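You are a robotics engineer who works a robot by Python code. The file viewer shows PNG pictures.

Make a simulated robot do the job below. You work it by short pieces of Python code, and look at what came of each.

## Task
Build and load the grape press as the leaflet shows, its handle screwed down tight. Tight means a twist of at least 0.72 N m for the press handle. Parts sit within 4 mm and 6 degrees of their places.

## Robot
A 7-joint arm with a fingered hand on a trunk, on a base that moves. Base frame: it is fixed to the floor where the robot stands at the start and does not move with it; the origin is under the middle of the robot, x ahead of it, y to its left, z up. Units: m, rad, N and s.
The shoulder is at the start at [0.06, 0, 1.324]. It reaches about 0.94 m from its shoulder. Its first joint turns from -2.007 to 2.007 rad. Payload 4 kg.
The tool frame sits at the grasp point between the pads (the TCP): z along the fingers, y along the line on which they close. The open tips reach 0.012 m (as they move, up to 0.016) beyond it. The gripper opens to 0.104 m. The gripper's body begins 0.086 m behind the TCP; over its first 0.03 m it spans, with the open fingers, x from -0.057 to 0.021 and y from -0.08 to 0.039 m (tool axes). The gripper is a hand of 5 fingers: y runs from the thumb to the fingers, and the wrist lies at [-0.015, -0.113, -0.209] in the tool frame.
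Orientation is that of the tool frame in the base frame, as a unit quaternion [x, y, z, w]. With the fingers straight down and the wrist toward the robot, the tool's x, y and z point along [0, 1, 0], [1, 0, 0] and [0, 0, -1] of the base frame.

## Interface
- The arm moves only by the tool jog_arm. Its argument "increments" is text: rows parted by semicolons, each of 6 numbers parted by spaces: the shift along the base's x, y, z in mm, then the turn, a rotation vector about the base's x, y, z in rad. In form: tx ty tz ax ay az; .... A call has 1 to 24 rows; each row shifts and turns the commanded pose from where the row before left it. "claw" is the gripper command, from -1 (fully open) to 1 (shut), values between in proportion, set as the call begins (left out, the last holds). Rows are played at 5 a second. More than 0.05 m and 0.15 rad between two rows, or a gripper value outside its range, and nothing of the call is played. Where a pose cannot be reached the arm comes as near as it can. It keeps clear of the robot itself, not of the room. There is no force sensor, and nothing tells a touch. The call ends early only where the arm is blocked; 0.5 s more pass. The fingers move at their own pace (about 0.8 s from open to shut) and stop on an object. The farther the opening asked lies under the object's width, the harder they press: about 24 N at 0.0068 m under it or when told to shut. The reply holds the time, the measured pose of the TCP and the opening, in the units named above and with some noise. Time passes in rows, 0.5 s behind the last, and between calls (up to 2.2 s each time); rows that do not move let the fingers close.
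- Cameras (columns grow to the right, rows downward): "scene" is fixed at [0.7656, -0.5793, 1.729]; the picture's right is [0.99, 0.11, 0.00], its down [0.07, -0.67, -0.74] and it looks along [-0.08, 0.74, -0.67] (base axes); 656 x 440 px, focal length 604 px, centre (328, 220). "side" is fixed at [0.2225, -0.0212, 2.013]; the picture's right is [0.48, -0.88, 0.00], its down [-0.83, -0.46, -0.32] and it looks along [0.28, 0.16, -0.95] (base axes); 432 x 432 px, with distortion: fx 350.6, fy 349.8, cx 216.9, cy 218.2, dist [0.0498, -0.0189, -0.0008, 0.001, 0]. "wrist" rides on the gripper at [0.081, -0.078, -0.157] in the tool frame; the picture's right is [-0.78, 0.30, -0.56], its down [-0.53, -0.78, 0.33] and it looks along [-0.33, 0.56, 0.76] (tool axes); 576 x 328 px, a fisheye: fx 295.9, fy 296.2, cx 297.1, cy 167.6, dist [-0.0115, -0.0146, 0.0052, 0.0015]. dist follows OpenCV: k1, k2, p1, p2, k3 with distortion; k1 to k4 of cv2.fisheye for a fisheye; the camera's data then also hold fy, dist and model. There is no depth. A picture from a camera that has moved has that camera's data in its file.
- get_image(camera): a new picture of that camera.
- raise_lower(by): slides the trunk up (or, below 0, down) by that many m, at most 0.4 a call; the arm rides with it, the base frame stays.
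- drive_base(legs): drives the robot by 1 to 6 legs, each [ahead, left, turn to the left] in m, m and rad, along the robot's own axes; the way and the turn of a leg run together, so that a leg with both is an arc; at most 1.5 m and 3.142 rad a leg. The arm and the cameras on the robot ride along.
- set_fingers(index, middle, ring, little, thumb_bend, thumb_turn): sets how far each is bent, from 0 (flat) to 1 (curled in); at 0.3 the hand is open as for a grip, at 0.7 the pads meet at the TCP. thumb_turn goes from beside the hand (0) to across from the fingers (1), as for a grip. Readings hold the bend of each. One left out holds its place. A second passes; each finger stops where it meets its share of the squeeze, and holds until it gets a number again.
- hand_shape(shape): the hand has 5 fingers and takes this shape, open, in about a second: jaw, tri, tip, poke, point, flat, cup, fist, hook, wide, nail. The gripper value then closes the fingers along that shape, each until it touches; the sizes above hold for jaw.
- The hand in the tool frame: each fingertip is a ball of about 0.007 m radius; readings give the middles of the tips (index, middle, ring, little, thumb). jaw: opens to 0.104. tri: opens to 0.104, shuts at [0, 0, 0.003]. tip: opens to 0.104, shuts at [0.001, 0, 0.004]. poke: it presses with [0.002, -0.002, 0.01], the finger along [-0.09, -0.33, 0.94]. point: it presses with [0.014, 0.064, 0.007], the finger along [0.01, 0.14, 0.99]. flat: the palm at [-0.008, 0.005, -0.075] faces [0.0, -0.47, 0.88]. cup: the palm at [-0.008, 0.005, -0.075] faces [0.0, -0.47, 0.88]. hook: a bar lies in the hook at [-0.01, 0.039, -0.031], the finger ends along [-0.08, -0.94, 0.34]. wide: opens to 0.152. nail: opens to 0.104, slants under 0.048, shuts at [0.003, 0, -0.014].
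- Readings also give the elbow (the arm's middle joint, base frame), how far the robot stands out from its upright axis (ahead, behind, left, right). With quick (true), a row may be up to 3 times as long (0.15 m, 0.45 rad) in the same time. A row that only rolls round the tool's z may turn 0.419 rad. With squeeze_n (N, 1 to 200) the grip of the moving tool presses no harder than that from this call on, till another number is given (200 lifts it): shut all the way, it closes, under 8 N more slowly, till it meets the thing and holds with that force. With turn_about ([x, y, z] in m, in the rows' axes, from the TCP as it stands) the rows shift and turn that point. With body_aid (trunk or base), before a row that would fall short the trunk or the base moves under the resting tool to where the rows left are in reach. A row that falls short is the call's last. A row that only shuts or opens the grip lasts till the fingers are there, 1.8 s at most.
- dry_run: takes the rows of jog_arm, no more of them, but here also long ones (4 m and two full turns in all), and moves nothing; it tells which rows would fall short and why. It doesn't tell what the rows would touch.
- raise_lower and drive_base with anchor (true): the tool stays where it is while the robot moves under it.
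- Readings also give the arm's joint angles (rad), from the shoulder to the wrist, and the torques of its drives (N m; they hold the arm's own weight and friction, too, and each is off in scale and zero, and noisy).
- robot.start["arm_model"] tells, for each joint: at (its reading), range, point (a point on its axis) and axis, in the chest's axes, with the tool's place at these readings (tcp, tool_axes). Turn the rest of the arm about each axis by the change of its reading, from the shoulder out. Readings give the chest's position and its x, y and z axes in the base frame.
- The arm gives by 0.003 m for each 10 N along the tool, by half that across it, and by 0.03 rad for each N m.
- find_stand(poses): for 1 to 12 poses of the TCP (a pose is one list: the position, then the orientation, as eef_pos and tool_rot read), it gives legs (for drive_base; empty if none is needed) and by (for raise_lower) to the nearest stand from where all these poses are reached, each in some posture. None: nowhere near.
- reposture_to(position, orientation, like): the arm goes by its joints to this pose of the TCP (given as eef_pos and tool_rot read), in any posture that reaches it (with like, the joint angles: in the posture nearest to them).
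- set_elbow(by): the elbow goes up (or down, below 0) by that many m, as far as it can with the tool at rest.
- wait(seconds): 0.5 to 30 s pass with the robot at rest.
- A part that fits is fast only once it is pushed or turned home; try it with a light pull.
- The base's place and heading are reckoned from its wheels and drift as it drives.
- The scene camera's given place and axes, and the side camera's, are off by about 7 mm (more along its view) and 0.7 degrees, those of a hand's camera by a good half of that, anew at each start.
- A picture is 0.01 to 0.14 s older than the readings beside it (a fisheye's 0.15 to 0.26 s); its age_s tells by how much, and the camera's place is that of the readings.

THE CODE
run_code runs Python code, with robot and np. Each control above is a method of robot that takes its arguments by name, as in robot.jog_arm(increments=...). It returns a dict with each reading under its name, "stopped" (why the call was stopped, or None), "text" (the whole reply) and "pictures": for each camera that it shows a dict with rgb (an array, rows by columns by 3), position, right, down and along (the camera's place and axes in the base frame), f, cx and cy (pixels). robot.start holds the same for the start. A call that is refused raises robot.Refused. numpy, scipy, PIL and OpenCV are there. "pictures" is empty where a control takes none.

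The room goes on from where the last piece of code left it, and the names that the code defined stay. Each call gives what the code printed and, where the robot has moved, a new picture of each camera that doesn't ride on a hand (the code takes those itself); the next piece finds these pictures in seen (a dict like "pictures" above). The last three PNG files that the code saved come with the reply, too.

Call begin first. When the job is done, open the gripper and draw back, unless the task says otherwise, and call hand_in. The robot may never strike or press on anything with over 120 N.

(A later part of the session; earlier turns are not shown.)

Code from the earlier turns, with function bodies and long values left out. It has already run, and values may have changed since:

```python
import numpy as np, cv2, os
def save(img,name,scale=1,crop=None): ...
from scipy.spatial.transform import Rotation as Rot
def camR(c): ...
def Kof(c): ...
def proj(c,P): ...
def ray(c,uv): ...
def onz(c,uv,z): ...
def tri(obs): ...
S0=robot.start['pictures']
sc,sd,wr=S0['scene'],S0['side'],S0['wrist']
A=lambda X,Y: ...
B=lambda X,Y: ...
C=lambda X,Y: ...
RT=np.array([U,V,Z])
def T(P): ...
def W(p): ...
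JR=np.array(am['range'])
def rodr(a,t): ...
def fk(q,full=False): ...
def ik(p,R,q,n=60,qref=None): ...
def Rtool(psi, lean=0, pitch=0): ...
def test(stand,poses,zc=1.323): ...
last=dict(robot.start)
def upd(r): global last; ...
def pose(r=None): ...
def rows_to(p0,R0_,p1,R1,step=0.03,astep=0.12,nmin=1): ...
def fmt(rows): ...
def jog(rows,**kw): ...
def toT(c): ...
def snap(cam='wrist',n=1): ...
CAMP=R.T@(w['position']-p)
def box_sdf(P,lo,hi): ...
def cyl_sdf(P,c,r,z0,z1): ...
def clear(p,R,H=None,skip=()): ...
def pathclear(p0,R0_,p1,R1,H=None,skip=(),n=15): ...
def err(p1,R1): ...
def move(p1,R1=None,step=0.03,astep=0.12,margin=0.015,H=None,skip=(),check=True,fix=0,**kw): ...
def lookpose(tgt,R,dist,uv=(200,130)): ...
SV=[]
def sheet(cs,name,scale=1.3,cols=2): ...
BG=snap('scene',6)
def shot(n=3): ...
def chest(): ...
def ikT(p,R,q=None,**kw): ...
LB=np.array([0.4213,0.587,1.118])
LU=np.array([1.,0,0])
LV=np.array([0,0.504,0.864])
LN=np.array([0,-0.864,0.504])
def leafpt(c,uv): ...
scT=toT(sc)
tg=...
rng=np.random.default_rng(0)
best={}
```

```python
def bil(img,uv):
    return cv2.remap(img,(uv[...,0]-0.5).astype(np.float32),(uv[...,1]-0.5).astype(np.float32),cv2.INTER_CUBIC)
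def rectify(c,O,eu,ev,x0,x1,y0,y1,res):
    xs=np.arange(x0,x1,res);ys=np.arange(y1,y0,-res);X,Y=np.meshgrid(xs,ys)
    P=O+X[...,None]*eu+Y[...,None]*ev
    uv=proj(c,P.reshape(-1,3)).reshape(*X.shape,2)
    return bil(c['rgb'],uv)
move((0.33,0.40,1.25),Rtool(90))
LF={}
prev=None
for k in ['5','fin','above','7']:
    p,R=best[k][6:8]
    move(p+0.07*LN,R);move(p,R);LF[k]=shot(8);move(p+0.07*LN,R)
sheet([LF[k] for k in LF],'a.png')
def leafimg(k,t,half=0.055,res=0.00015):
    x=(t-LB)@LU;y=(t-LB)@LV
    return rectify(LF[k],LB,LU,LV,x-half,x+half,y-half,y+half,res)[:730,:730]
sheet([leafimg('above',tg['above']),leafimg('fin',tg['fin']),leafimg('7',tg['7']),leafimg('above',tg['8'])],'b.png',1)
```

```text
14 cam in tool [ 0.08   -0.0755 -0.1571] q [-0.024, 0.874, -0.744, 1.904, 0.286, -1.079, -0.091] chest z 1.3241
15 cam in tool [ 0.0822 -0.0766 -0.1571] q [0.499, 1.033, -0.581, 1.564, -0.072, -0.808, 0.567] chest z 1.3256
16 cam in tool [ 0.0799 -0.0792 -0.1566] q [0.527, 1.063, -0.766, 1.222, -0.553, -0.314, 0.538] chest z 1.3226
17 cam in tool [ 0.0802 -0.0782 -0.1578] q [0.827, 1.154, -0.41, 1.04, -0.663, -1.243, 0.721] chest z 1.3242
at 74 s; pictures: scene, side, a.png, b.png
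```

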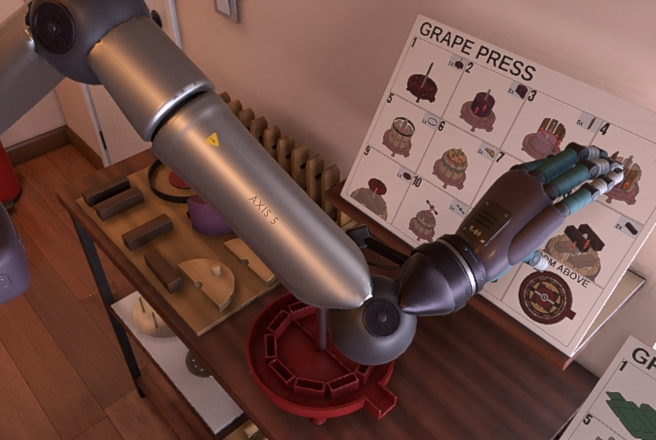

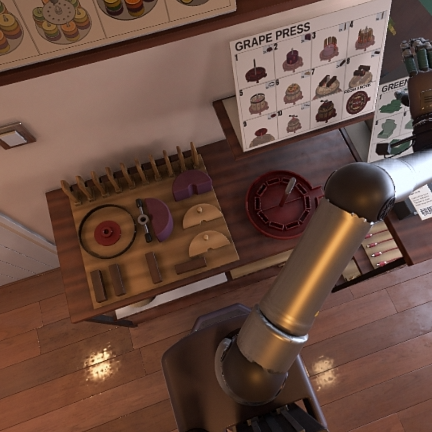

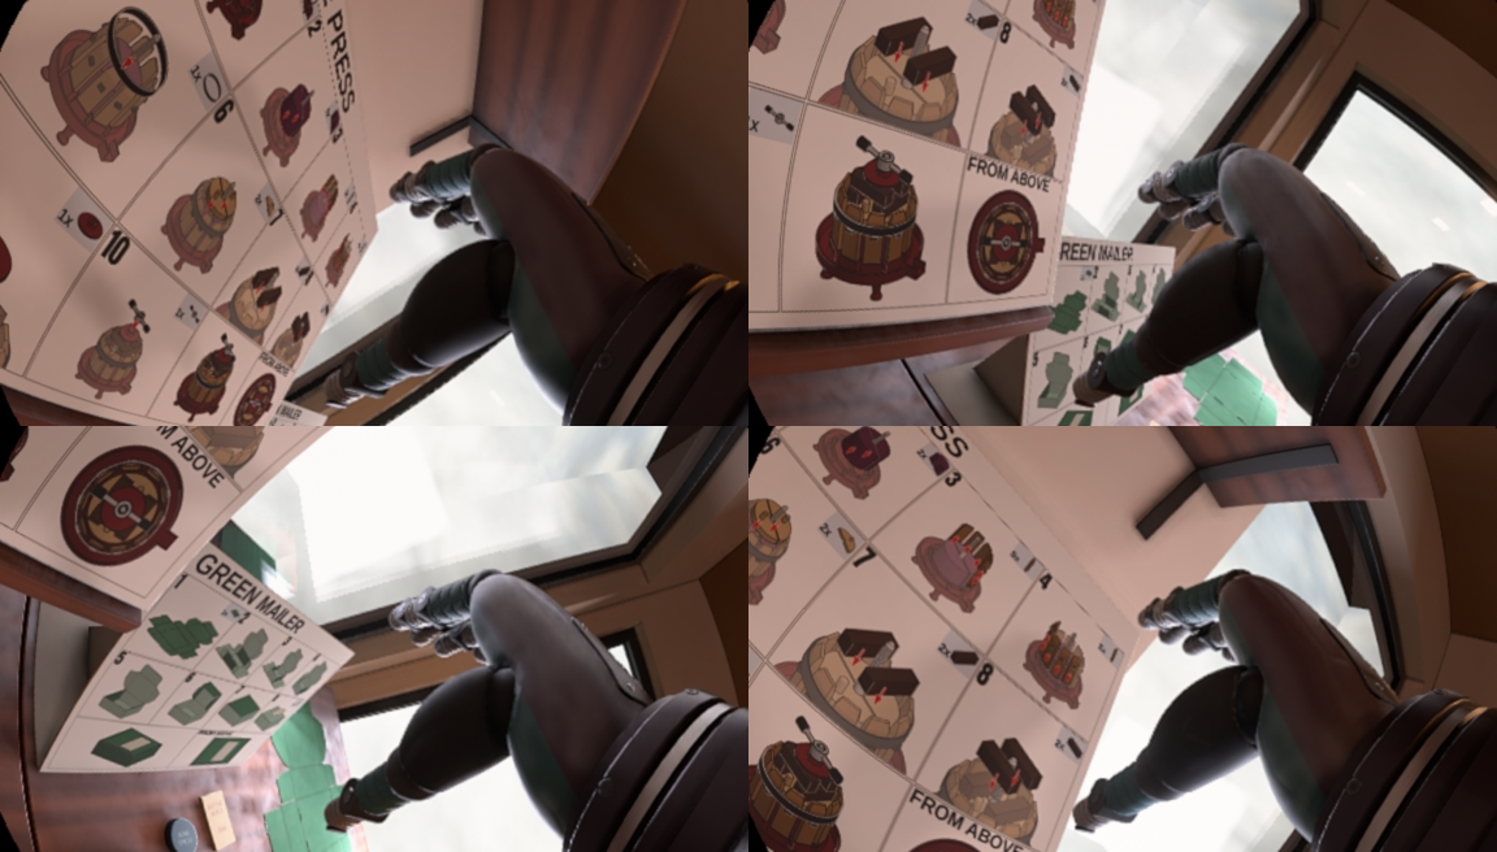

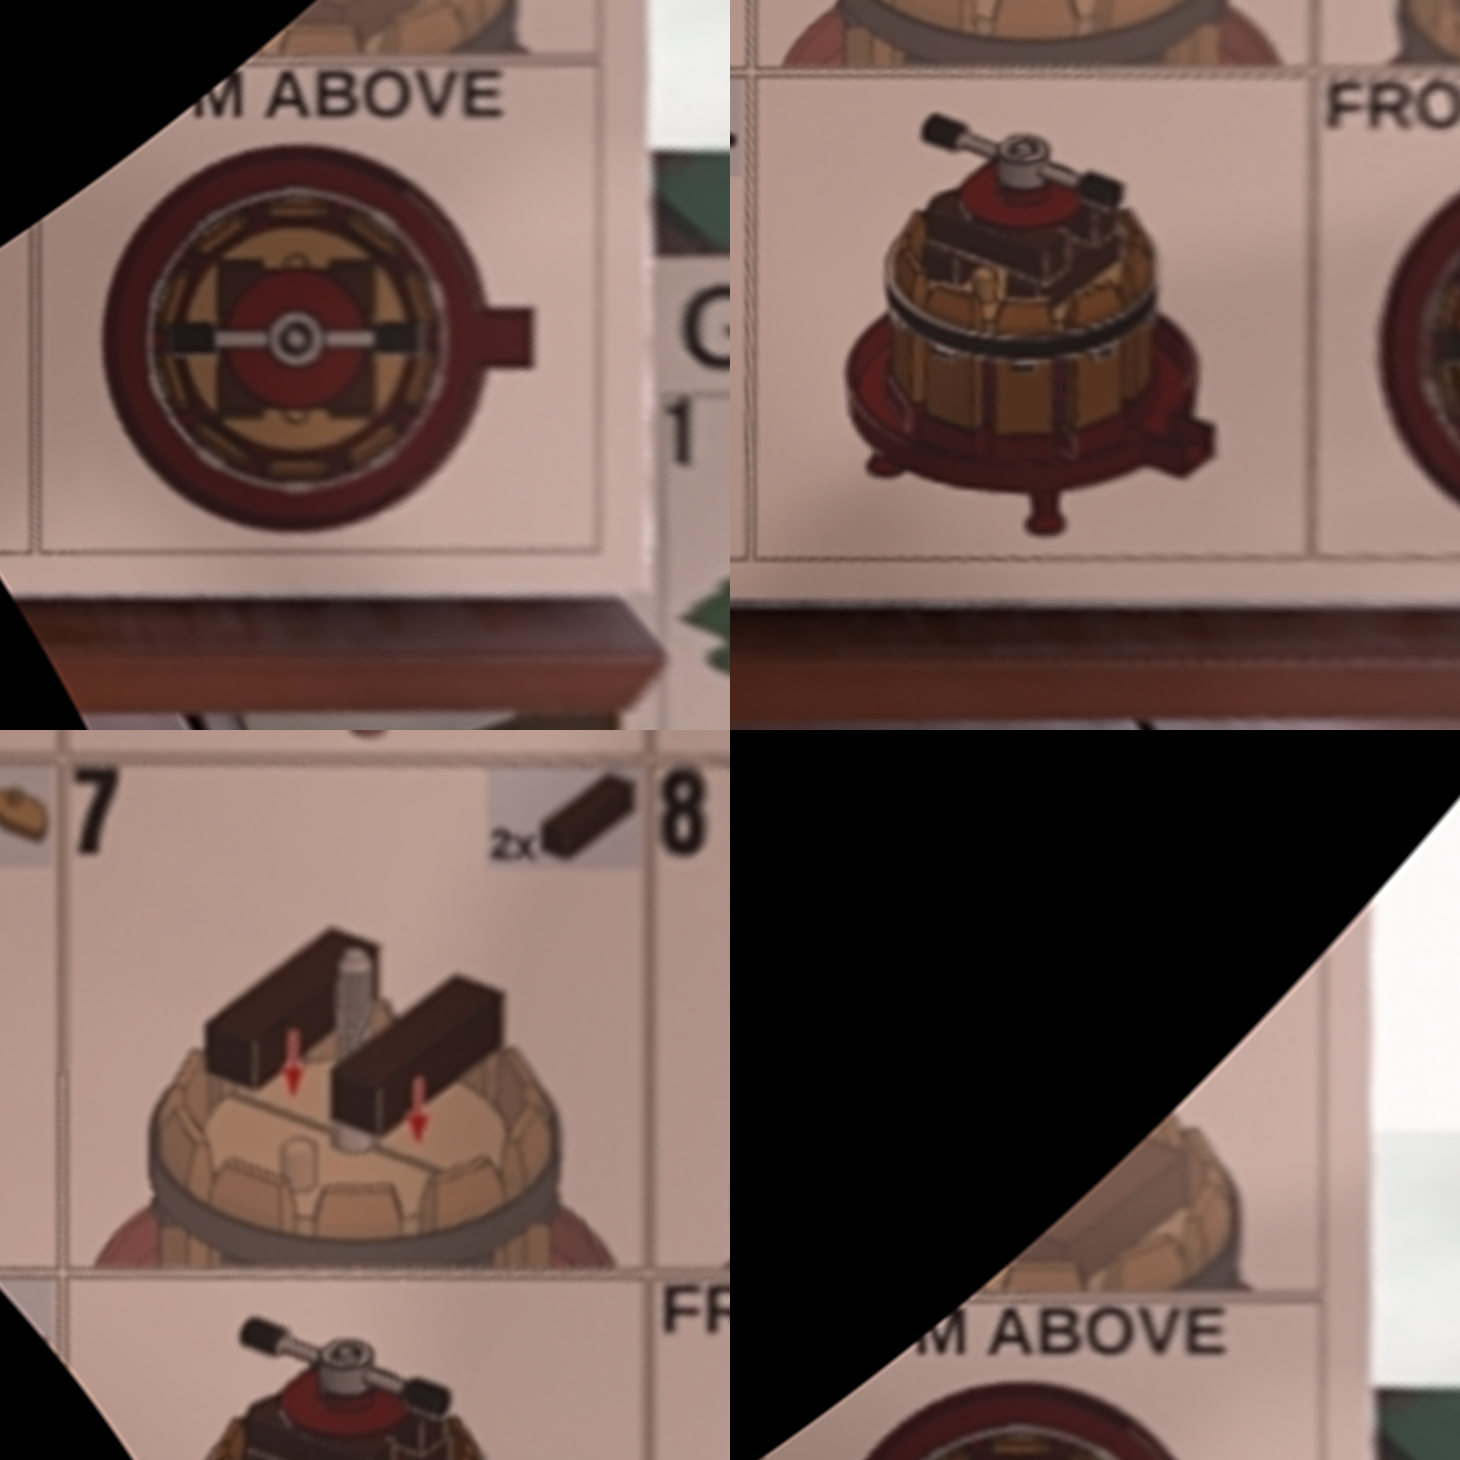

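```python
tg.update({'2':leafpt(scT,(479,108)),'4':leafpt(scT,(617,176)),'10':leafpt(scT,(422,222))})
def li(c,t,half=0.045,res=0.00018,gam=0.75):
    x=(t-LB)@LU;y=(t-LB)@LV;n=int(2*half/res)-1
    im=rectify(c,LB,LU,LV,x-half,x+half,y-half,y+half,res)[:n,:n]
    return (255*(im/255.)**gam).astype(np.uint8)
sheet([li(LF['7'],tg['2']),li(LF['7'],tg['3']),li(LF['7'],tg['4']),li(LF['5'],tg['5']),li(LF['5'],tg['6']),li(LF['7'],tg['8']),li(SV[6],tg['9']),li(LF['5'],tg['10']),li(LF['fin'],tg['8'])],'a.png',1,3)
save(li(LF['above'],tg['above']+[-0.01,0.002,0.004],0.035,0.00005,0.55),'b.png')
save(li(LF['fin'],tg['fin']+[-0.01,0.004,0.007],0.035,0.00005,0.55),'c.png')
```

```text
at 74 s; pictures: a.png, b.png, c.png
```

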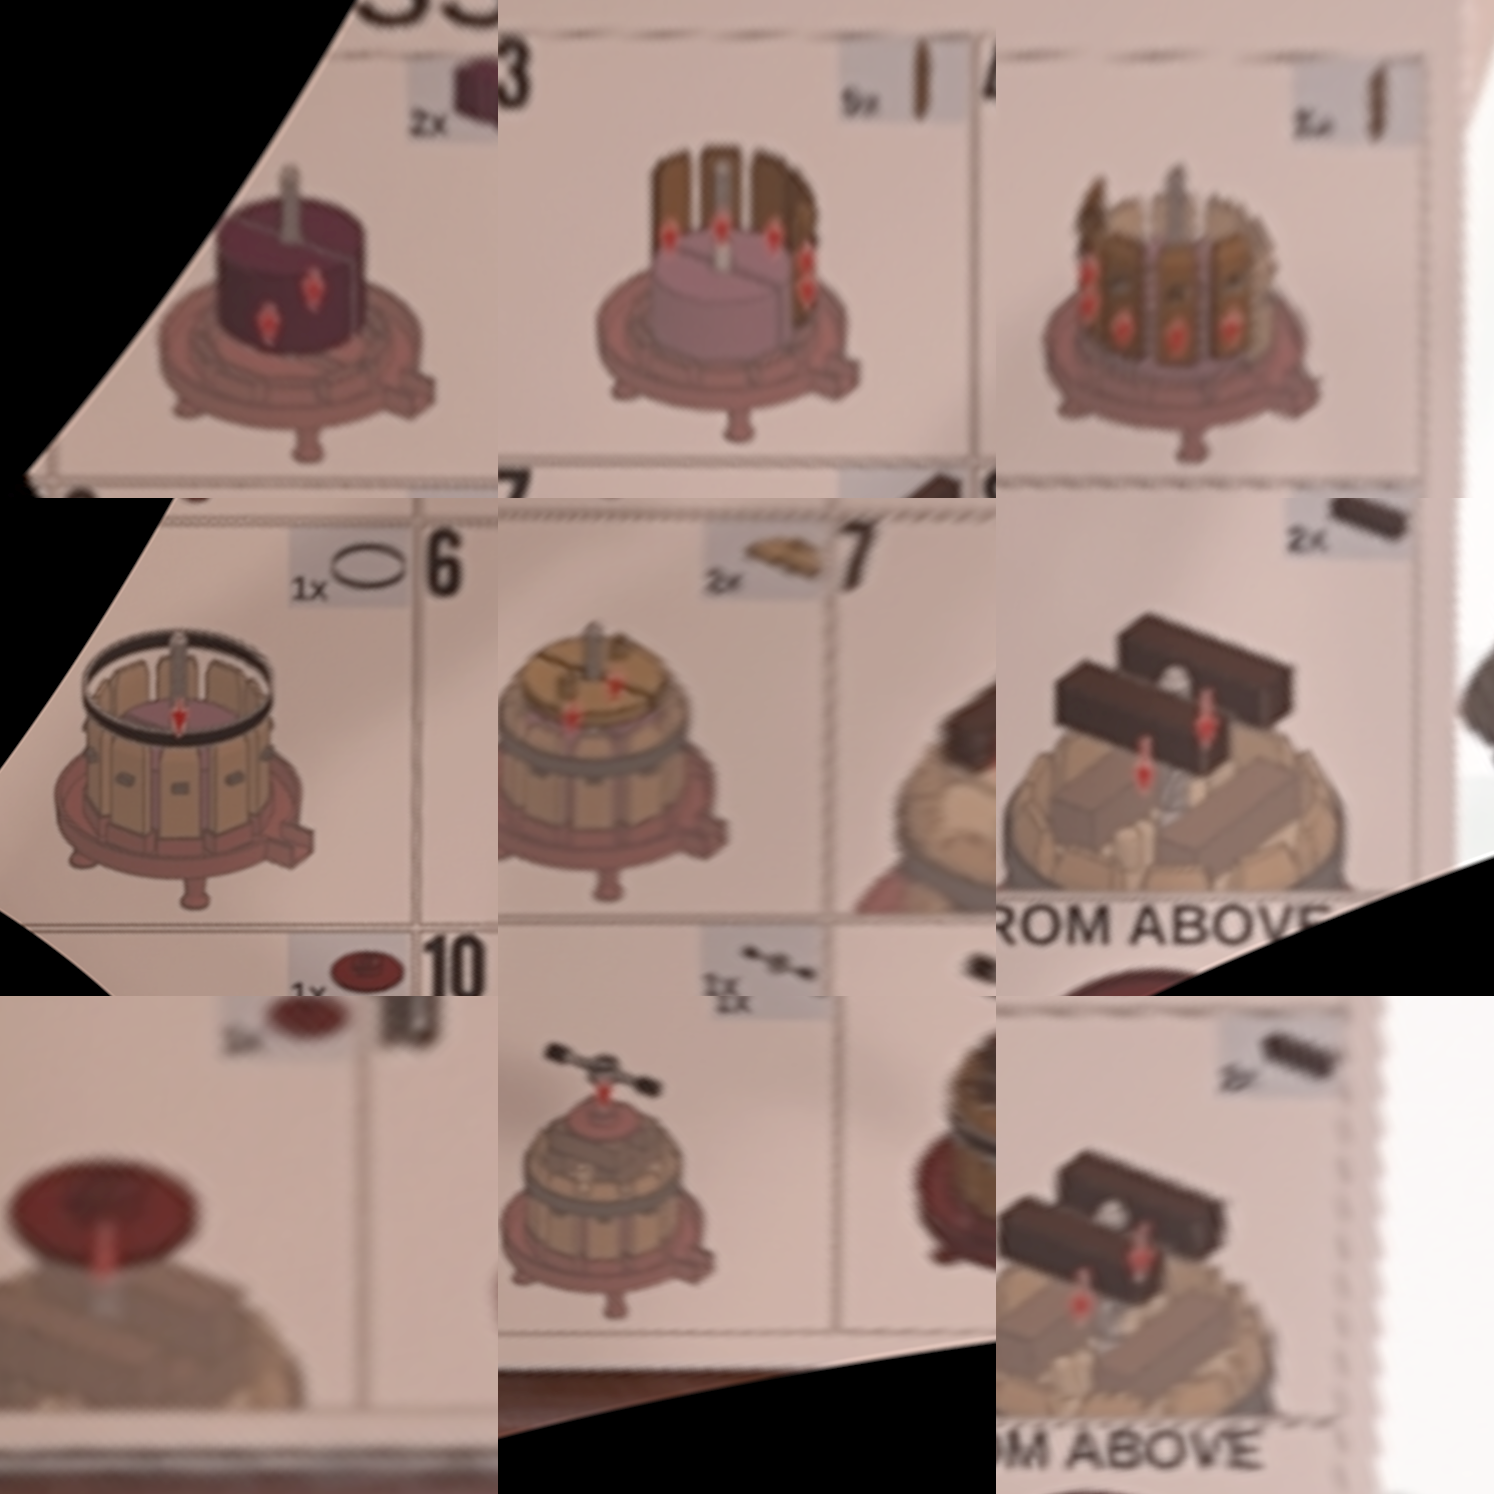

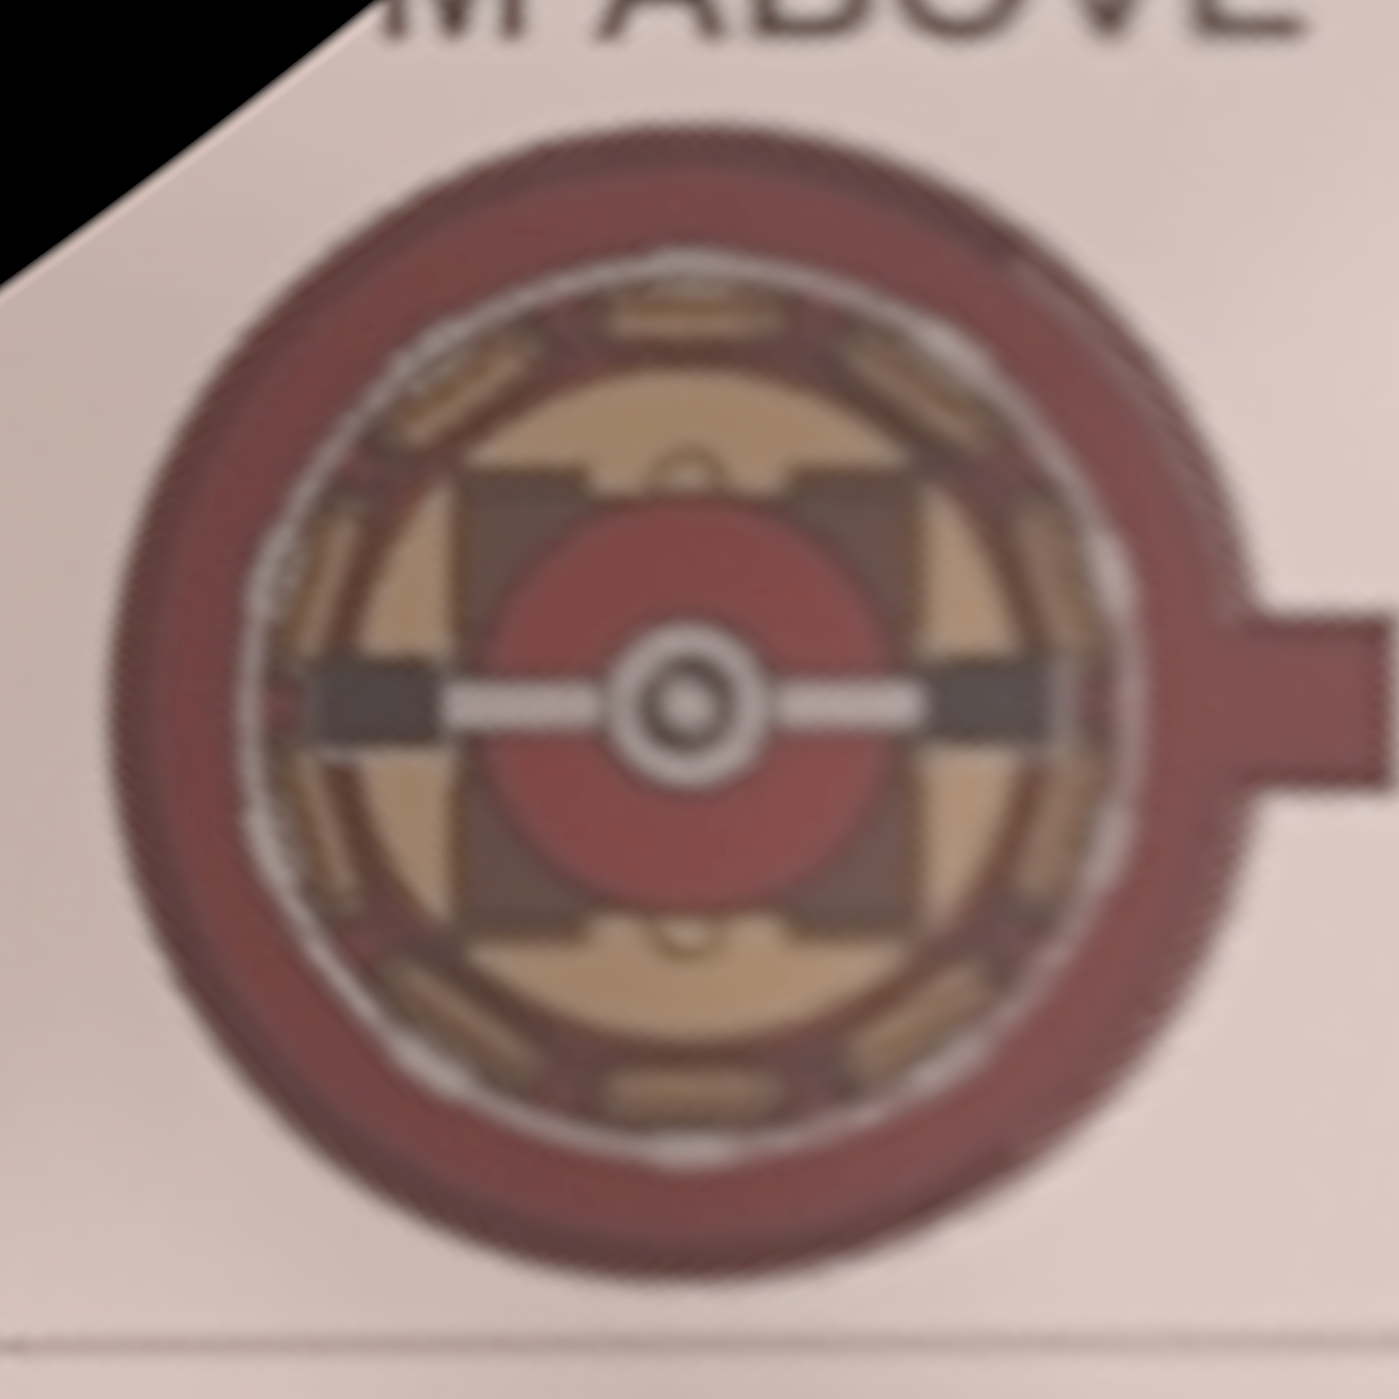

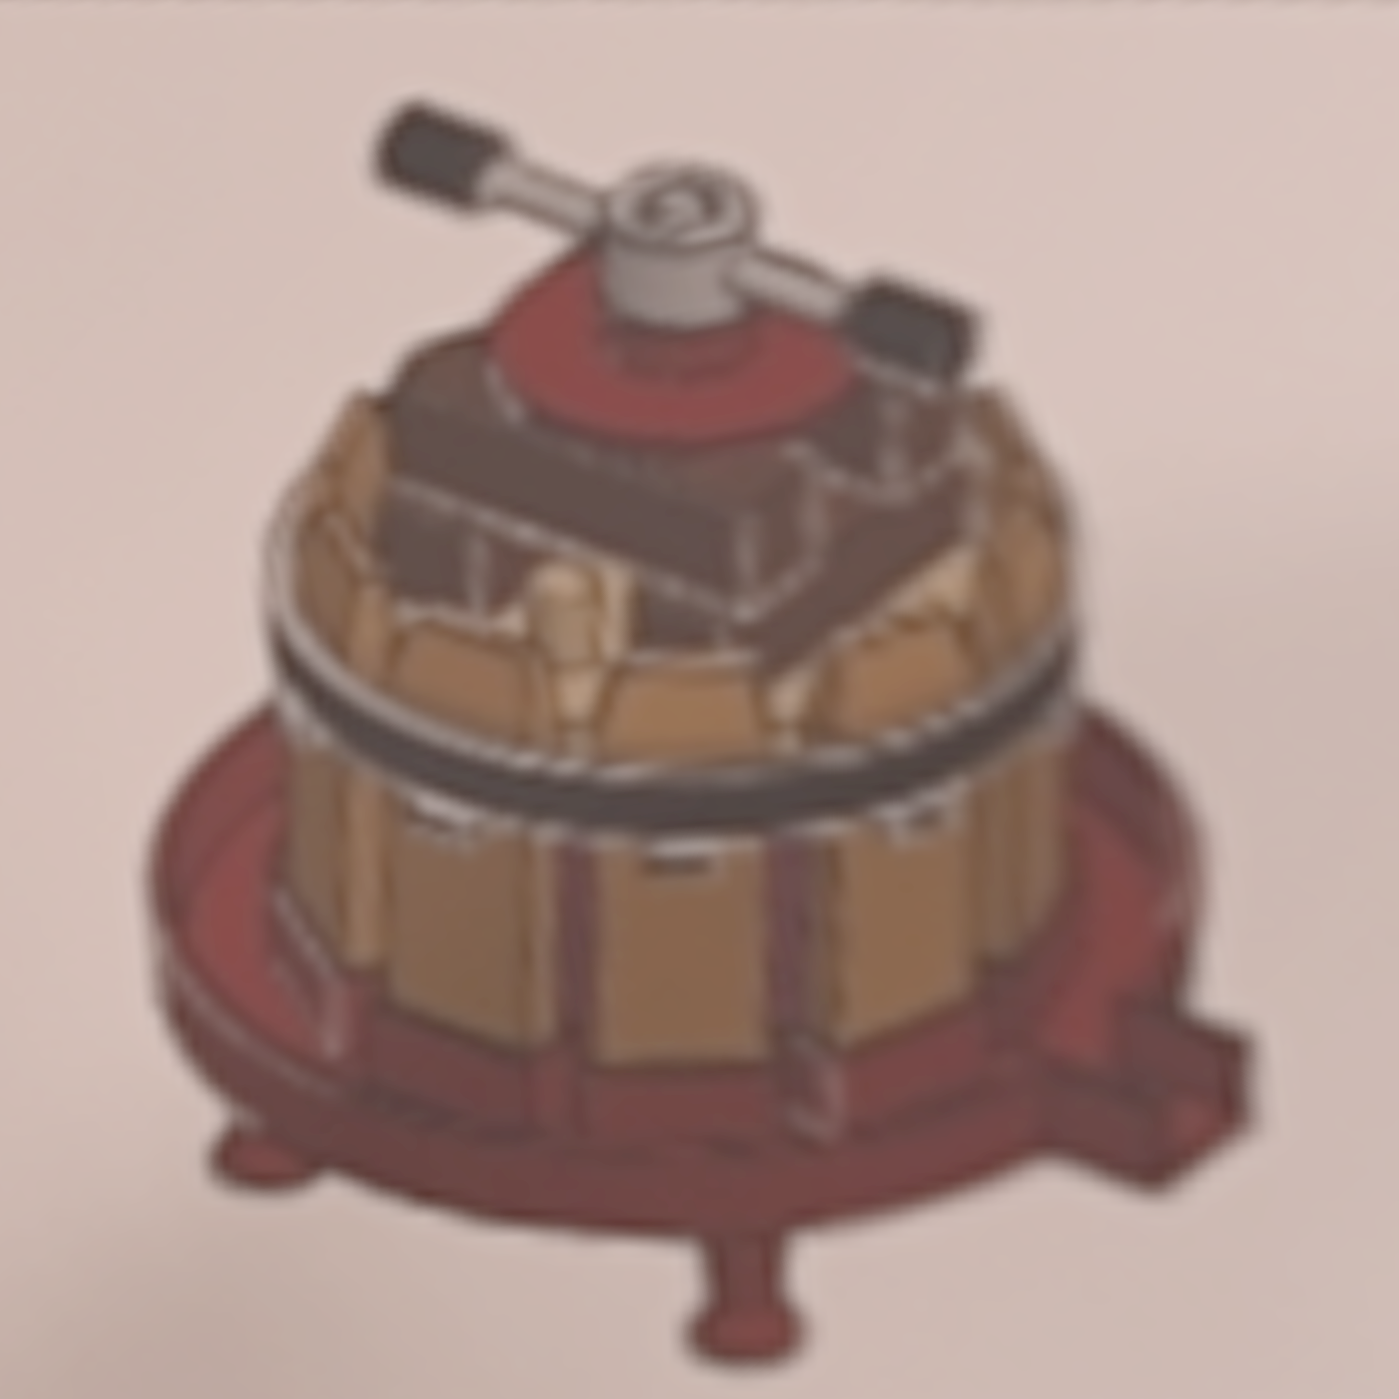

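```python
move((0.6,0.42,1.32),Rtool(80,0,25));shot()
move((0.55,0.40,1.30),Rtool(120,-10,20));shot()
move((0.62,0.42,1.22),Rtool(110,15,35));shot()
move((0.45,0.42,1.25),Rtool(150,0,20));shot()
move((0.30,0.42,1.25),Rtool(90,0,0));shot()
# hand mask of the wrist picture (jaw open)
hm=np.zeros((328,576),np.uint8)
poly=np.array([(590,290),(640,245),(760,210),(830,240),(900,290),(1010,400),(1152,400),(1152,656),(850,656),(770,530),(640,595),(520,640),(485,610),(520,535),(590,500),(630,420),(700,375),(620,345)])/2
cv2.fillPoly(hm,[poly.astype(np.int32)],255);hm=cv2.dilate(hm,np.ones((9,9),np.uint8))
yy,xx=np.mgrid[:328,:576];hm[np.hypot(xx-297,yy-167.6)>300]=255
SIDE0=toT(S0['side']);SC0=BG.copy();SC0['rgb']=S0['scene']['rgb']
def rect_valid(c,O,eu,ev,x0,x1,y0,y1,res):
    xs=np.arange(x0,x1,res);ys=np.arange(y1,y0,-res);X,Y=np.meshgrid(xs,ys)
    P=O+X[...,None]*eu+Y[...,None]*ev
    uv=proj(c,P.reshape(-1,3)).reshape(*X.shape,2);H_,W_=c['rgb'].shape[:2]
    ok=(uv[...,0]>3)&(uv[...,0]<W_-3)&(uv[...,1]>3)&(uv[...,1]<H_-3)
    if c.get('model')=='fisheye': ok&=hm[np.clip(uv[...,1].astype(int),0,327),np.clip(uv[...,0].astype(int),0,575)]==0
    d=P-c['position'];n=np.cross(eu,ev);dist=np.linalg.norm(d,axis=2);cosv=np.abs(d@n)/dist
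    ok&=cosv>0.35
    return bil(c['rgb'],uv),ok,P
views=SV+[SC0,SIDE0]
res=0.0006;RI=[rect_valid(c,LB,LU,LV,-0.02,0.43,-0.02,0.31,res) for c in views]
sheet([r_[0]*r_[1][...,None] for r_ in RI],'a.png',0.4,5)
```

```text
18 cam in tool [ 0.0817 -0.0788 -0.1575] q [0.506, 0.382, -0.799, 1.874, -1.548, -1.068, 1.168] chest z 1.3239
19 cam in tool [ 0.0808 -0.0788 -0.1581] q [0.717, 0.668, -0.679, 1.503, -1.873, -1.742, 1.11] chest z 1.3239
20 cam in tool [ 0.0822 -0.0773 -0.157 ] q [0.881, 0.827, -0.557, 1.632, -1.482, -1.616, 0.501] chest z 1.3239
21 cam in tool [ 0.0813 -0.0781 -0.1563] q [0.538, 0.663, -0.602, 1.618, -2.037, -1.751, 0.675] chest z 1.3239
22 cam in tool [ 0.081  -0.0796 -0.1583] q [-0.133, -0.077, -0.515, 2.299, -2.548, -0.356, 2.246] chest z 1.3233
at 89 s; pictures: scene, side, a.png
```

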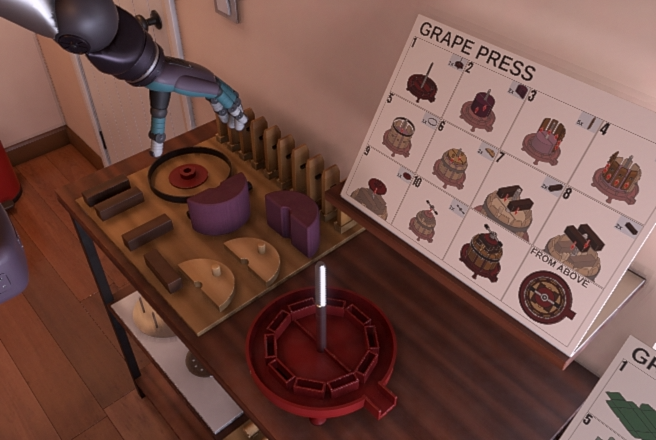

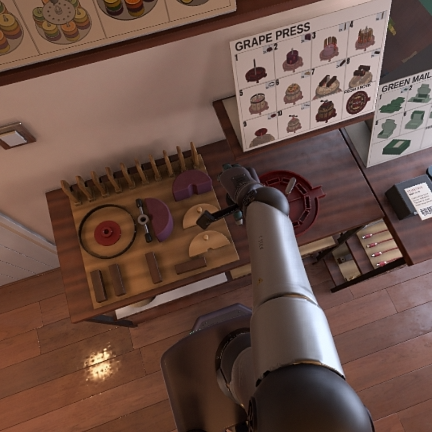

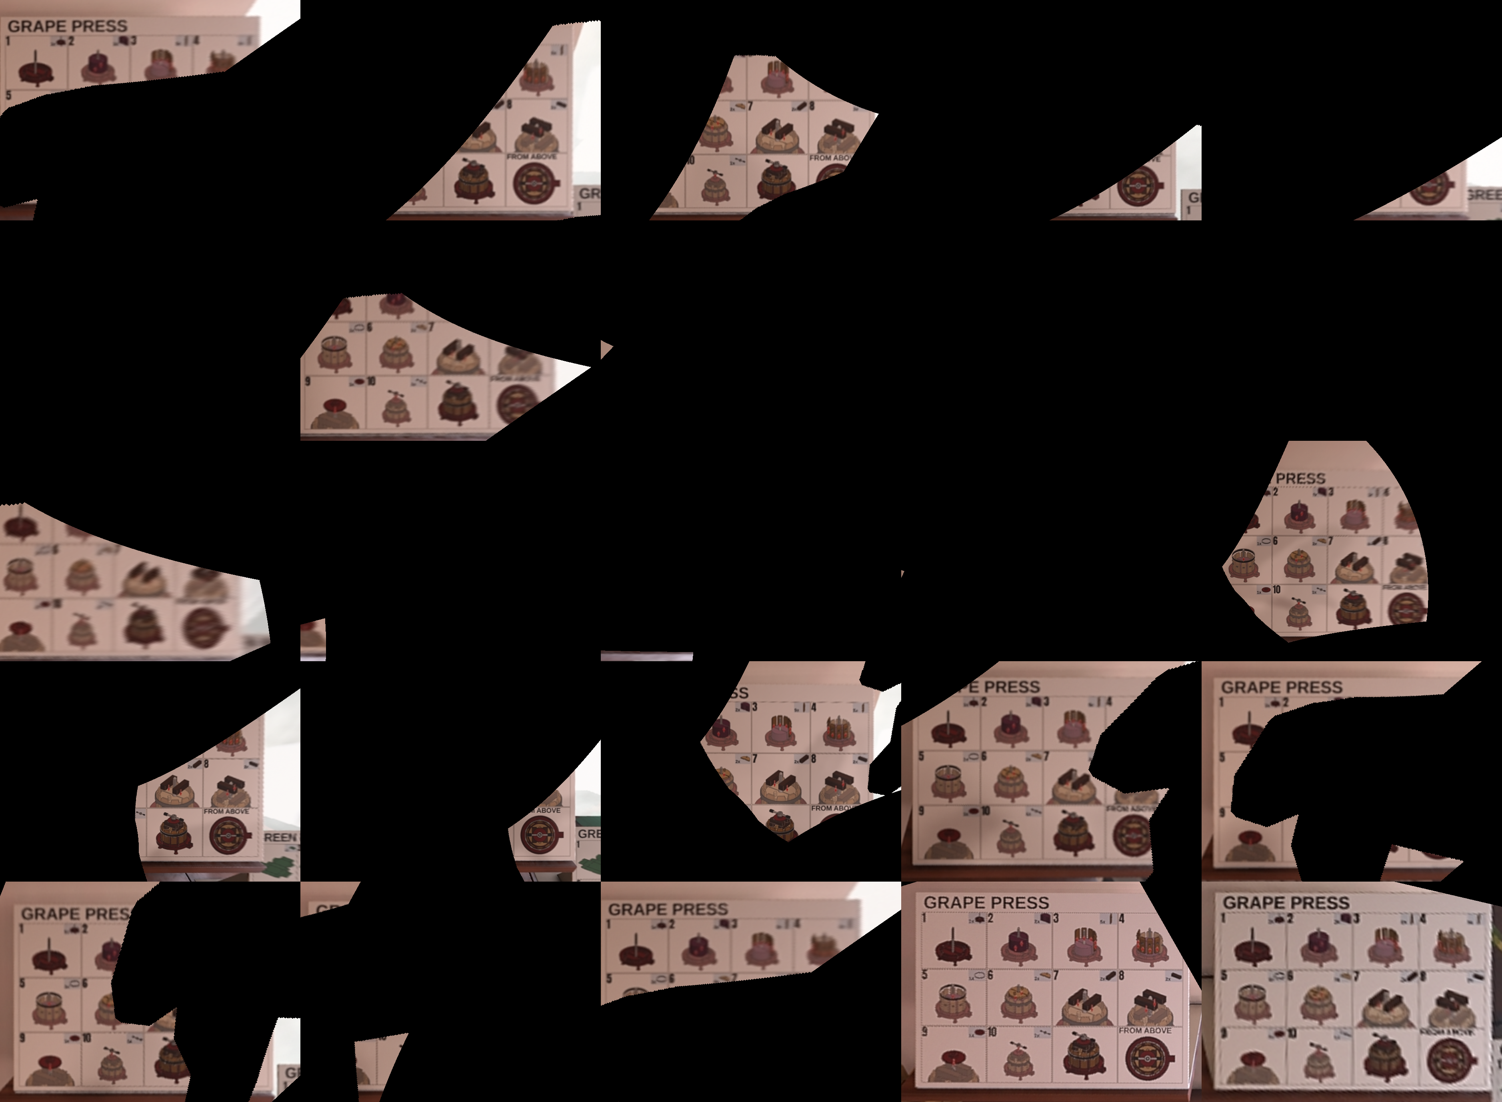

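```python
from scipy.optimize import least_squares
def gray(im,s=1.5):
    g=np.log(im.astype(np.float32).mean(2)+12);return cv2.GaussianBlur(g,(0,0),s)
def sub(m):
    _,mx,_,(x,y)=cv2.minMaxLoc(m)
    if x==0 or y==0 or x==m.shape[1]-1 or y==m.shape[0]-1: return None
    dx=0.5*(m[y,x-1]-m[y,x+1])/(m[y,x-1]-2*m[y,x]+m[y,x+1]);dy=0.5*(m[y-1,x]-m[y+1,x])/(m[y-1,x]-2*m[y,x]+m[y+1,x])
    return mx,x+dx,y+dy
def match_plane(views,RI,ref,feats,h=26,s=28,thr=0.8):
    G=[gray(r_[0]) for r_ in RI];obs=[]
    for j,(x,y) in enumerate(feats):
        if not RI[ref][1][y-h:y+h+1,x-h:x+h+1].all(): continue
        t=G[ref][y-h:y+h+1,x-h:x+h+1]
        for i in range(len(views)):
            if not RI[i][1][y,x]: continue
            y0,x0=max(0,y-h-s),max(0,x-h-s)
            m=cv2.matchTemplate(G[i][y0:y+h+s+1,x0:x+h+s+1],t,cv2.TM_CCOEFF_NORMED);o=sub(m)
            if o is None or o[0]<thr: continue
            X,Y=x0+h+o[1],y0+h+o[2];xi,yi=int(round(X)),int(round(Y))
            if not RI[i][1][yi-h:yi+h+1,xi-h:xi+h+1].all(): continue
            P=RI[i][2];Pp=P[0,0]+X*(P[0,1]-P[0,0])+Y*(P[1,0]-P[0,0])
            obs.append((i,j,proj(views[i],Pp)[0]))
    return obs
ref=len(SV)
g=gray(RI[ref][0],3);mk=np.zeros(g.shape,np.uint8);mk[70:-60,65:-70]=255
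feats=cv2.goodFeaturesToTrack(g,90,0.01,28,mask=mk,blockSize=21).reshape(-1,2).astype(int)
obsL=match_plane(views,RI,ref,feats)
PL0=np.array([RI[ref][2][y,x] for x,y in feats])
print(len(feats),len(obsL),np.bincount([o[0] for o in obsL]))
def adj(c,x):
    # x: shift (camera axes) and turn (camera axes)
    Rc=camR(c);c=dict(c);c['position']=c['position']+Rc.T@x[:3];Rn=Rot.from_rotvec(x[3:]).as_matrix().T@Rc
    c['right'],c['down'],c['along']=Rn;return c
CAMP0=np.mean([c['tool'][1].T@(c['position']-c['tool'][0]) for c in SV],0)
CAMR0=Rot.from_matrix([camR(c)@c['tool'][1] for c in SV]).mean().as_matrix()
print(CAMP0,CAMR0, np.degrees([np.linalg.norm(Rot.from_matrix(camR(c)@c['tool'][1]@CAMR0.T).as_rotvec()) for c in SV]).round(2))
def fromtool(c):
    p,R=c['tool'];c=dict(c);c['position']=p+R@CAMP0;c['right'],c['down'],c['along']=CAMR0@R.T;return c
def BA(views,obs,P0,mode):
    vs=[fromtool(c) if (mode=='tool' and 'fisheye'==c.get('model')) else c for c in views]
    byv={i:(np.array([o[1] for o in obs if o[0]==i]),np.array([o[2] for o in obs if o[0]==i])) for i in set(o[0] for o in obs)}
    def cams(x): return [adj(c,x[0:6] if c.get('model')=='fisheye' else x[12:18] if c.get('model')=='radial' else x[6:12]) for c in vs]
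    def f(x):
        cs=cams(x);P=P0+x[18:].reshape(-1,3)
        return np.concatenate([(proj(cs[i],P[j])-uv).ravel() for i,(j,uv) in byv.items()]+[x[:18]/np.tile([.01,.01,.01,.02,.02,.02],3)*0.3,x[18:]/0.05])
    s=least_squares(f,np.zeros(18+P0.size),loss='soft_l1',f_scale=0.5,x_scale=0.001,max_nfev=30)
    cs=cams(s.x);P=P0+s.x[18:].reshape(-1,3)
    print(mode,'cost',s.cost,s.x[:18].reshape(3,6))
    print({i:round(float(np.sqrt(np.median(((proj(cs[i],P[j])-uv)**2).sum(1)))),2) for i,(j,uv) in byv.items()})
    return s.x,P
xa,Pa=BA(views,obsL,PL0,'cam');xb,Pb=BA(views,obsL,PL0,'tool')
```

```text
90 345 [ 0  9 21  4  0  0  0  0  0  0  0  0  0  0  0  8  3 32 54  6 30  0  0 89 89]
[ 0.0809 -0.0783 -0.1579] [[-0.7762  0.2962 -0.5566]
 [-0.5347 -0.777   0.3322]
 [-0.3341  0.5555  0.7615]] [0.06 0.16 0.19 0.17 0.07 0.06 0.04 0.16 0.12 0.17 0.11 0.07 0.13 0.11 0.21 0.09 0.12 0.07 0.03 0.15 0.17 0.1  0.21]
cam cost 16.00012366736754 [[ 0.0026  0.0015 -0.0064  0.0005  0.0043 -0.0033]
 [ 0.0042 -0.0029  0.0006 -0.0028  0.0018 -0.0072]
 [-0.0048  0.0031  0.0044  0.01   -0.0059 -0.0075]]
{1: 0.47, 2: 0.2, 3: 0.49, 15: 0.29, 16: 0.17, 17: 0.16, 18: 0.14, 19: 1.15, 20: 0.16, 23: 0.12, 24: 0.1}
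tool cost 17.95458251033195 [[ 0.0011  0.002  -0.0068  0.     -0.0027 -0.0061]
 [ 0.0026 -0.0033  0.0022 -0.0051  0.002  -0.0094]
 [-0.0072  0.0033  0.0046  0.0075 -0.0051 -0.0112]]
{1: 0.49, 2: 0.21, 3: 0.47, 15: 0.47, 16: 0.39, 17: 0.12, 18: 0.15, 19: 0.5, 20: 0.18, 23: 0.11, 24: 0.1}
at 89 s; pictures: none, as the robot has not moved
```

```python
def fixcam(c,x):
    return adj(c,x[0:6] if c.get('model')=='fisheye' else x[12:18] if c.get('model')=='radial' else x[6:12])
def fitplane(P):
    m=P.mean(0);n=np.linalg.svd(P-m)[2][2];n*=np.sign(n@LN);return m,n
good=np.bincount([o[1] for o in obsL],minlength=len(feats))>=4
m_,n_=fitplane(Pa[good]);print(m_,n_,(m_-LB)@n_)
x_=xa
for it in range(2):
    LN2=n_;LU2=LU-(LU@n_)*n_;LU2/=np.linalg.norm(LU2);LV2=np.cross(n_,LU2);LB2=LB+((m_-LB)@n_)*n_
    vc=[fixcam(c,x_) for c in views]
    RI=[rect_valid(c,LB2,LU2,LV2,-0.02,0.43,-0.02,0.31,res) for c in vc]
    g=gray(RI[ref][0],3);feats=cv2.goodFeaturesToTrack(g,70,0.01,30,mask=mk,blockSize=21).reshape(-1,2).astype(int)
    obsL=match_plane(vc,RI,ref,feats,s=40 if it==0 else 12);PL0=np.array([RI[ref][2][y,x] for x,y in feats])
    print(len(feats),len(obsL),np.bincount([o[0] for o in obsL]))
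    x_,Pa=BA(views,obsL,PL0,'cam')
    good=np.bincount([o[1] for o in obsL],minlength=len(feats))>=4
    m_,n_=fitplane(Pa[good]);print(m_,n_,np.std((Pa[good]-m_)@n_))
xb,Pb=BA(views,obsL,PL0,'tool')
vc=[fixcam(c,x_) for c in views]
EU,EV,EZ=np.eye(3)
RI2=[rect_valid(c,np.array([0,0,0.9]),EU,EV,-0.2,0.7,0.3,0.8,0.0012) for c in vc]
sheet([r_[0]*r_[1][...,None] for r_ in RI2],'a.png',0.5,4)
```

```text
[0.5915 0.6678 1.218 ] [ 0.0021 -0.8681  0.4964] -0.02013182797704477
70 488 [15 20 28  2  1  0 37  0  0  0 38  0  0  0 50 24  4 32 53  3 23  0 20 69 69]
cam cost 58.22860129648429 [[ 0.0029  0.0009 -0.0071  0.0035  0.0001 -0.0017]
 [ 0.0047  0.0012 -0.004   0.0033  0.0001 -0.0119]
 [-0.0098  0.0049 -0.0002  0.0112 -0.0041 -0.0088]]
{0: 0.2, 1: 0.4, 2: 0.65, 3: 0.61, 4: 0.49, 6: 0.82, 10: 0.23, 14: 0.87, 15: 0.38, 16: 1.33, 17: 0.35, 18: 0.48, 19: 1.14, 20: 0.75, 22: 0.67, 23: 0.16, 24: 0.1}
[0.6303 0.6772 1.2313] [ 0.006  -0.868   0.4965] 0.000238769169346459
70 489 [16 20 27  2  1  0 36  0  0  0 37  0  0  0 49 25  4 32 53  4 24  0 21 69 69]
cam cost 58.7835154478338 [[ 0.0029  0.0009 -0.0071  0.0035  0.0001 -0.0017]
 [ 0.0046  0.0011 -0.0038  0.0031  0.0002 -0.0118]
 [-0.0094  0.0045 -0.0003  0.0107 -0.0043 -0.0089]]
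{0: 0.15, 1: 0.4, 2: 0.64, 3: 0.64, 4: 0.48, 6: 0.87, 10: 0.24, 14: 0.9, 15: 0.37, 16: 1.3, 17: 0.28, 18: 0.48, 19: 1.0, 20: 0.79, 22: 0.67, 23: 0.16, 24: 0.1}
[0.6314 0.6768 1.2306] [ 0.006  -0.868   0.4965] 0.0002422793693195675
tool cost 45.81518076526881 [[ 0.0006  0.0031 -0.0056 -0.0009 -0.0009 -0.0037]
 [-0.001  -0.0084  0.001  -0.0117  0.0067 -0.0026]
 [-0.008  -0.0035  0.0022  0.0007 -0.0042 -0.0087]]
{0: 0.25, 1: 0.31, 2: 0.24, 3: 0.41, 4: 0.75, 6: 0.2, 10: 0.36, 14: 0.74, 15: 0.51, 16: 1.46, 17: 1.08, 18: 0.22, 19: 0.42, 20: 0.52, 22: 0.44, 23: 0.14, 24: 0.08}
at 89 s; pictures: a.png
```

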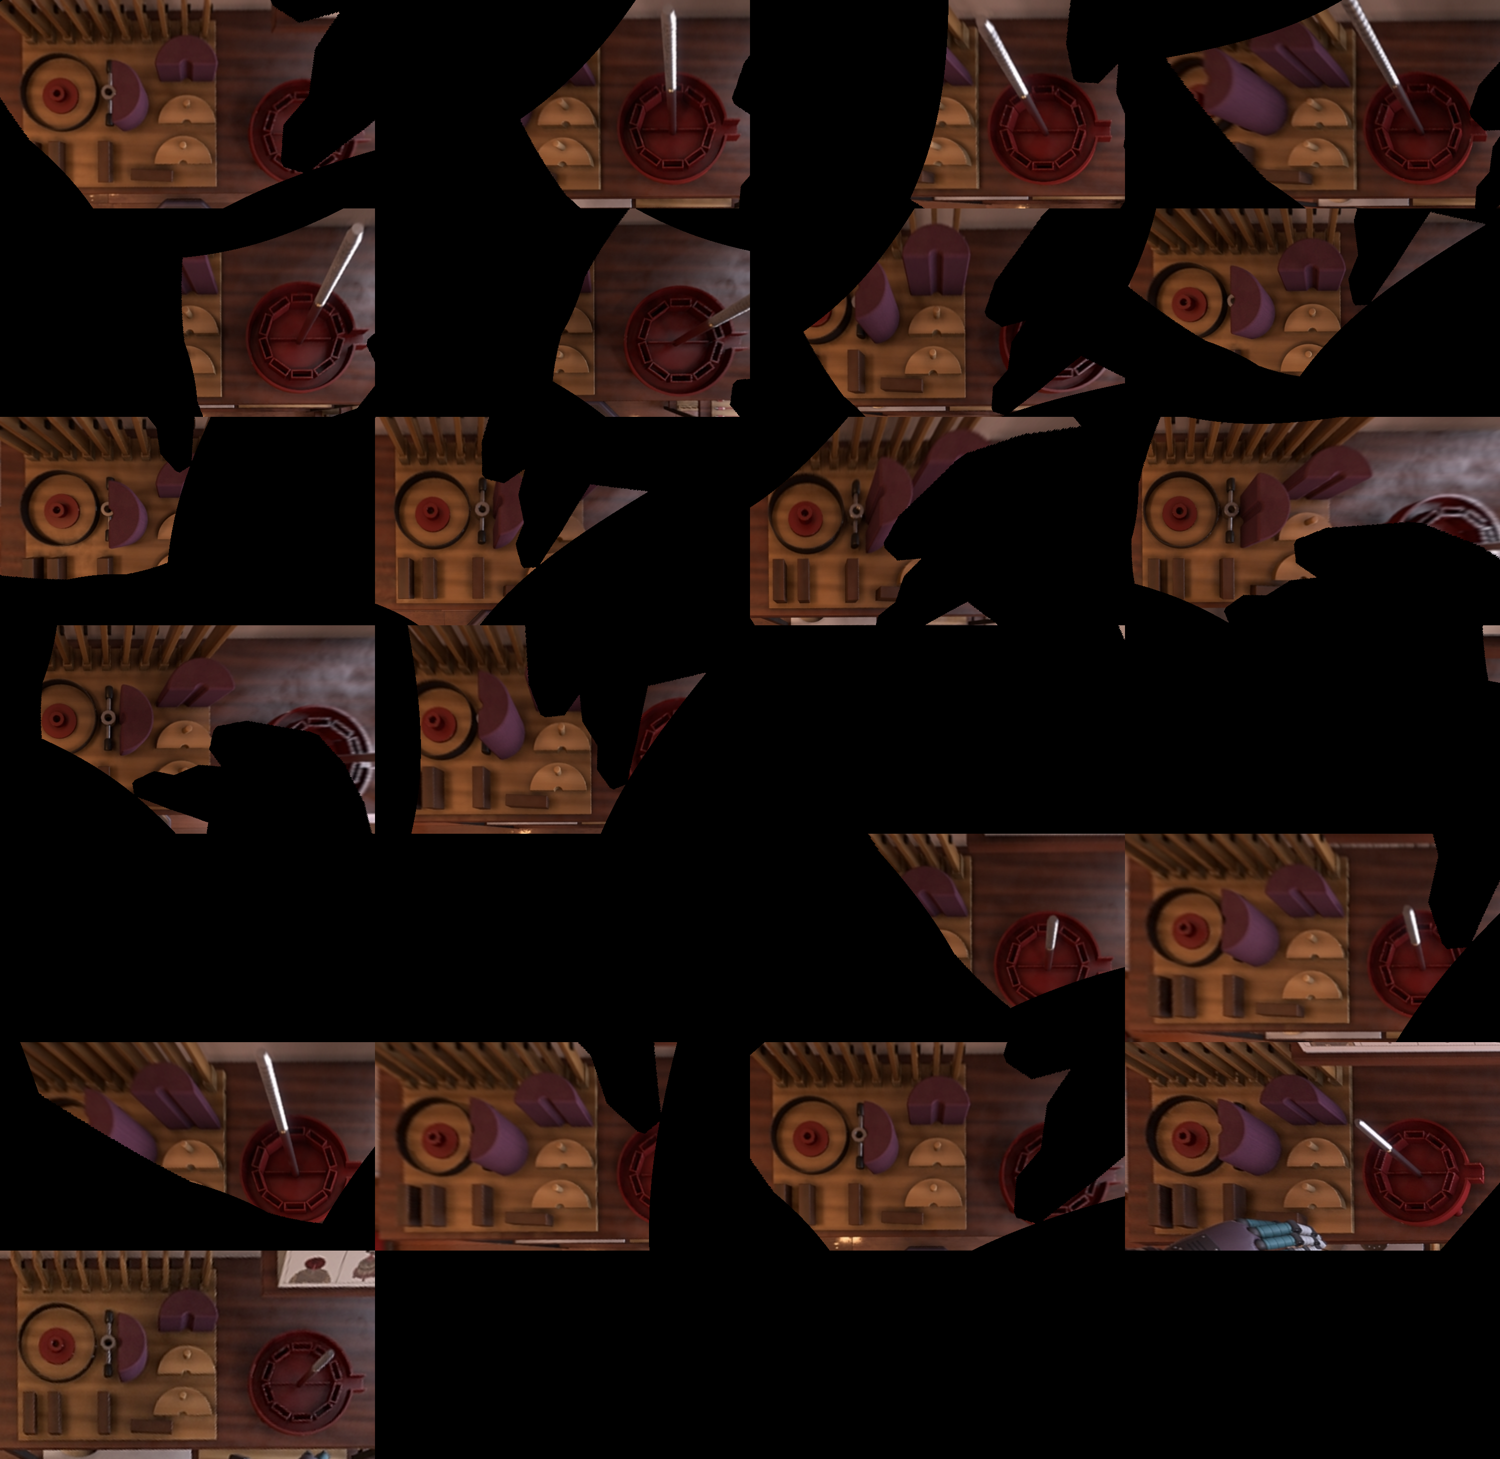

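```python
XC=(x_[:18]).copy()
def gam(im,g=0.6): return (255*(im/255.)**g).astype(np.uint8)
vc=[fixcam(c,XC) for c in views]
sheet([gam(rectify(vc[i],np.array([0,0,0.935]),EU,EV,0.39,0.67,0.34,0.60,0.0005)[:519,:559]) for i in (1,2,3,4,5,23)],'a.png',0.9,3)
save(gam(SV[5]['rgb']),'b.png',7,(90,45,285,230))
save(gam(SV[8]['rgb']),'c.png',6,(180,10,340,260))
```

```text
at 89 s; pictures: a.png, b.png, c.png
```

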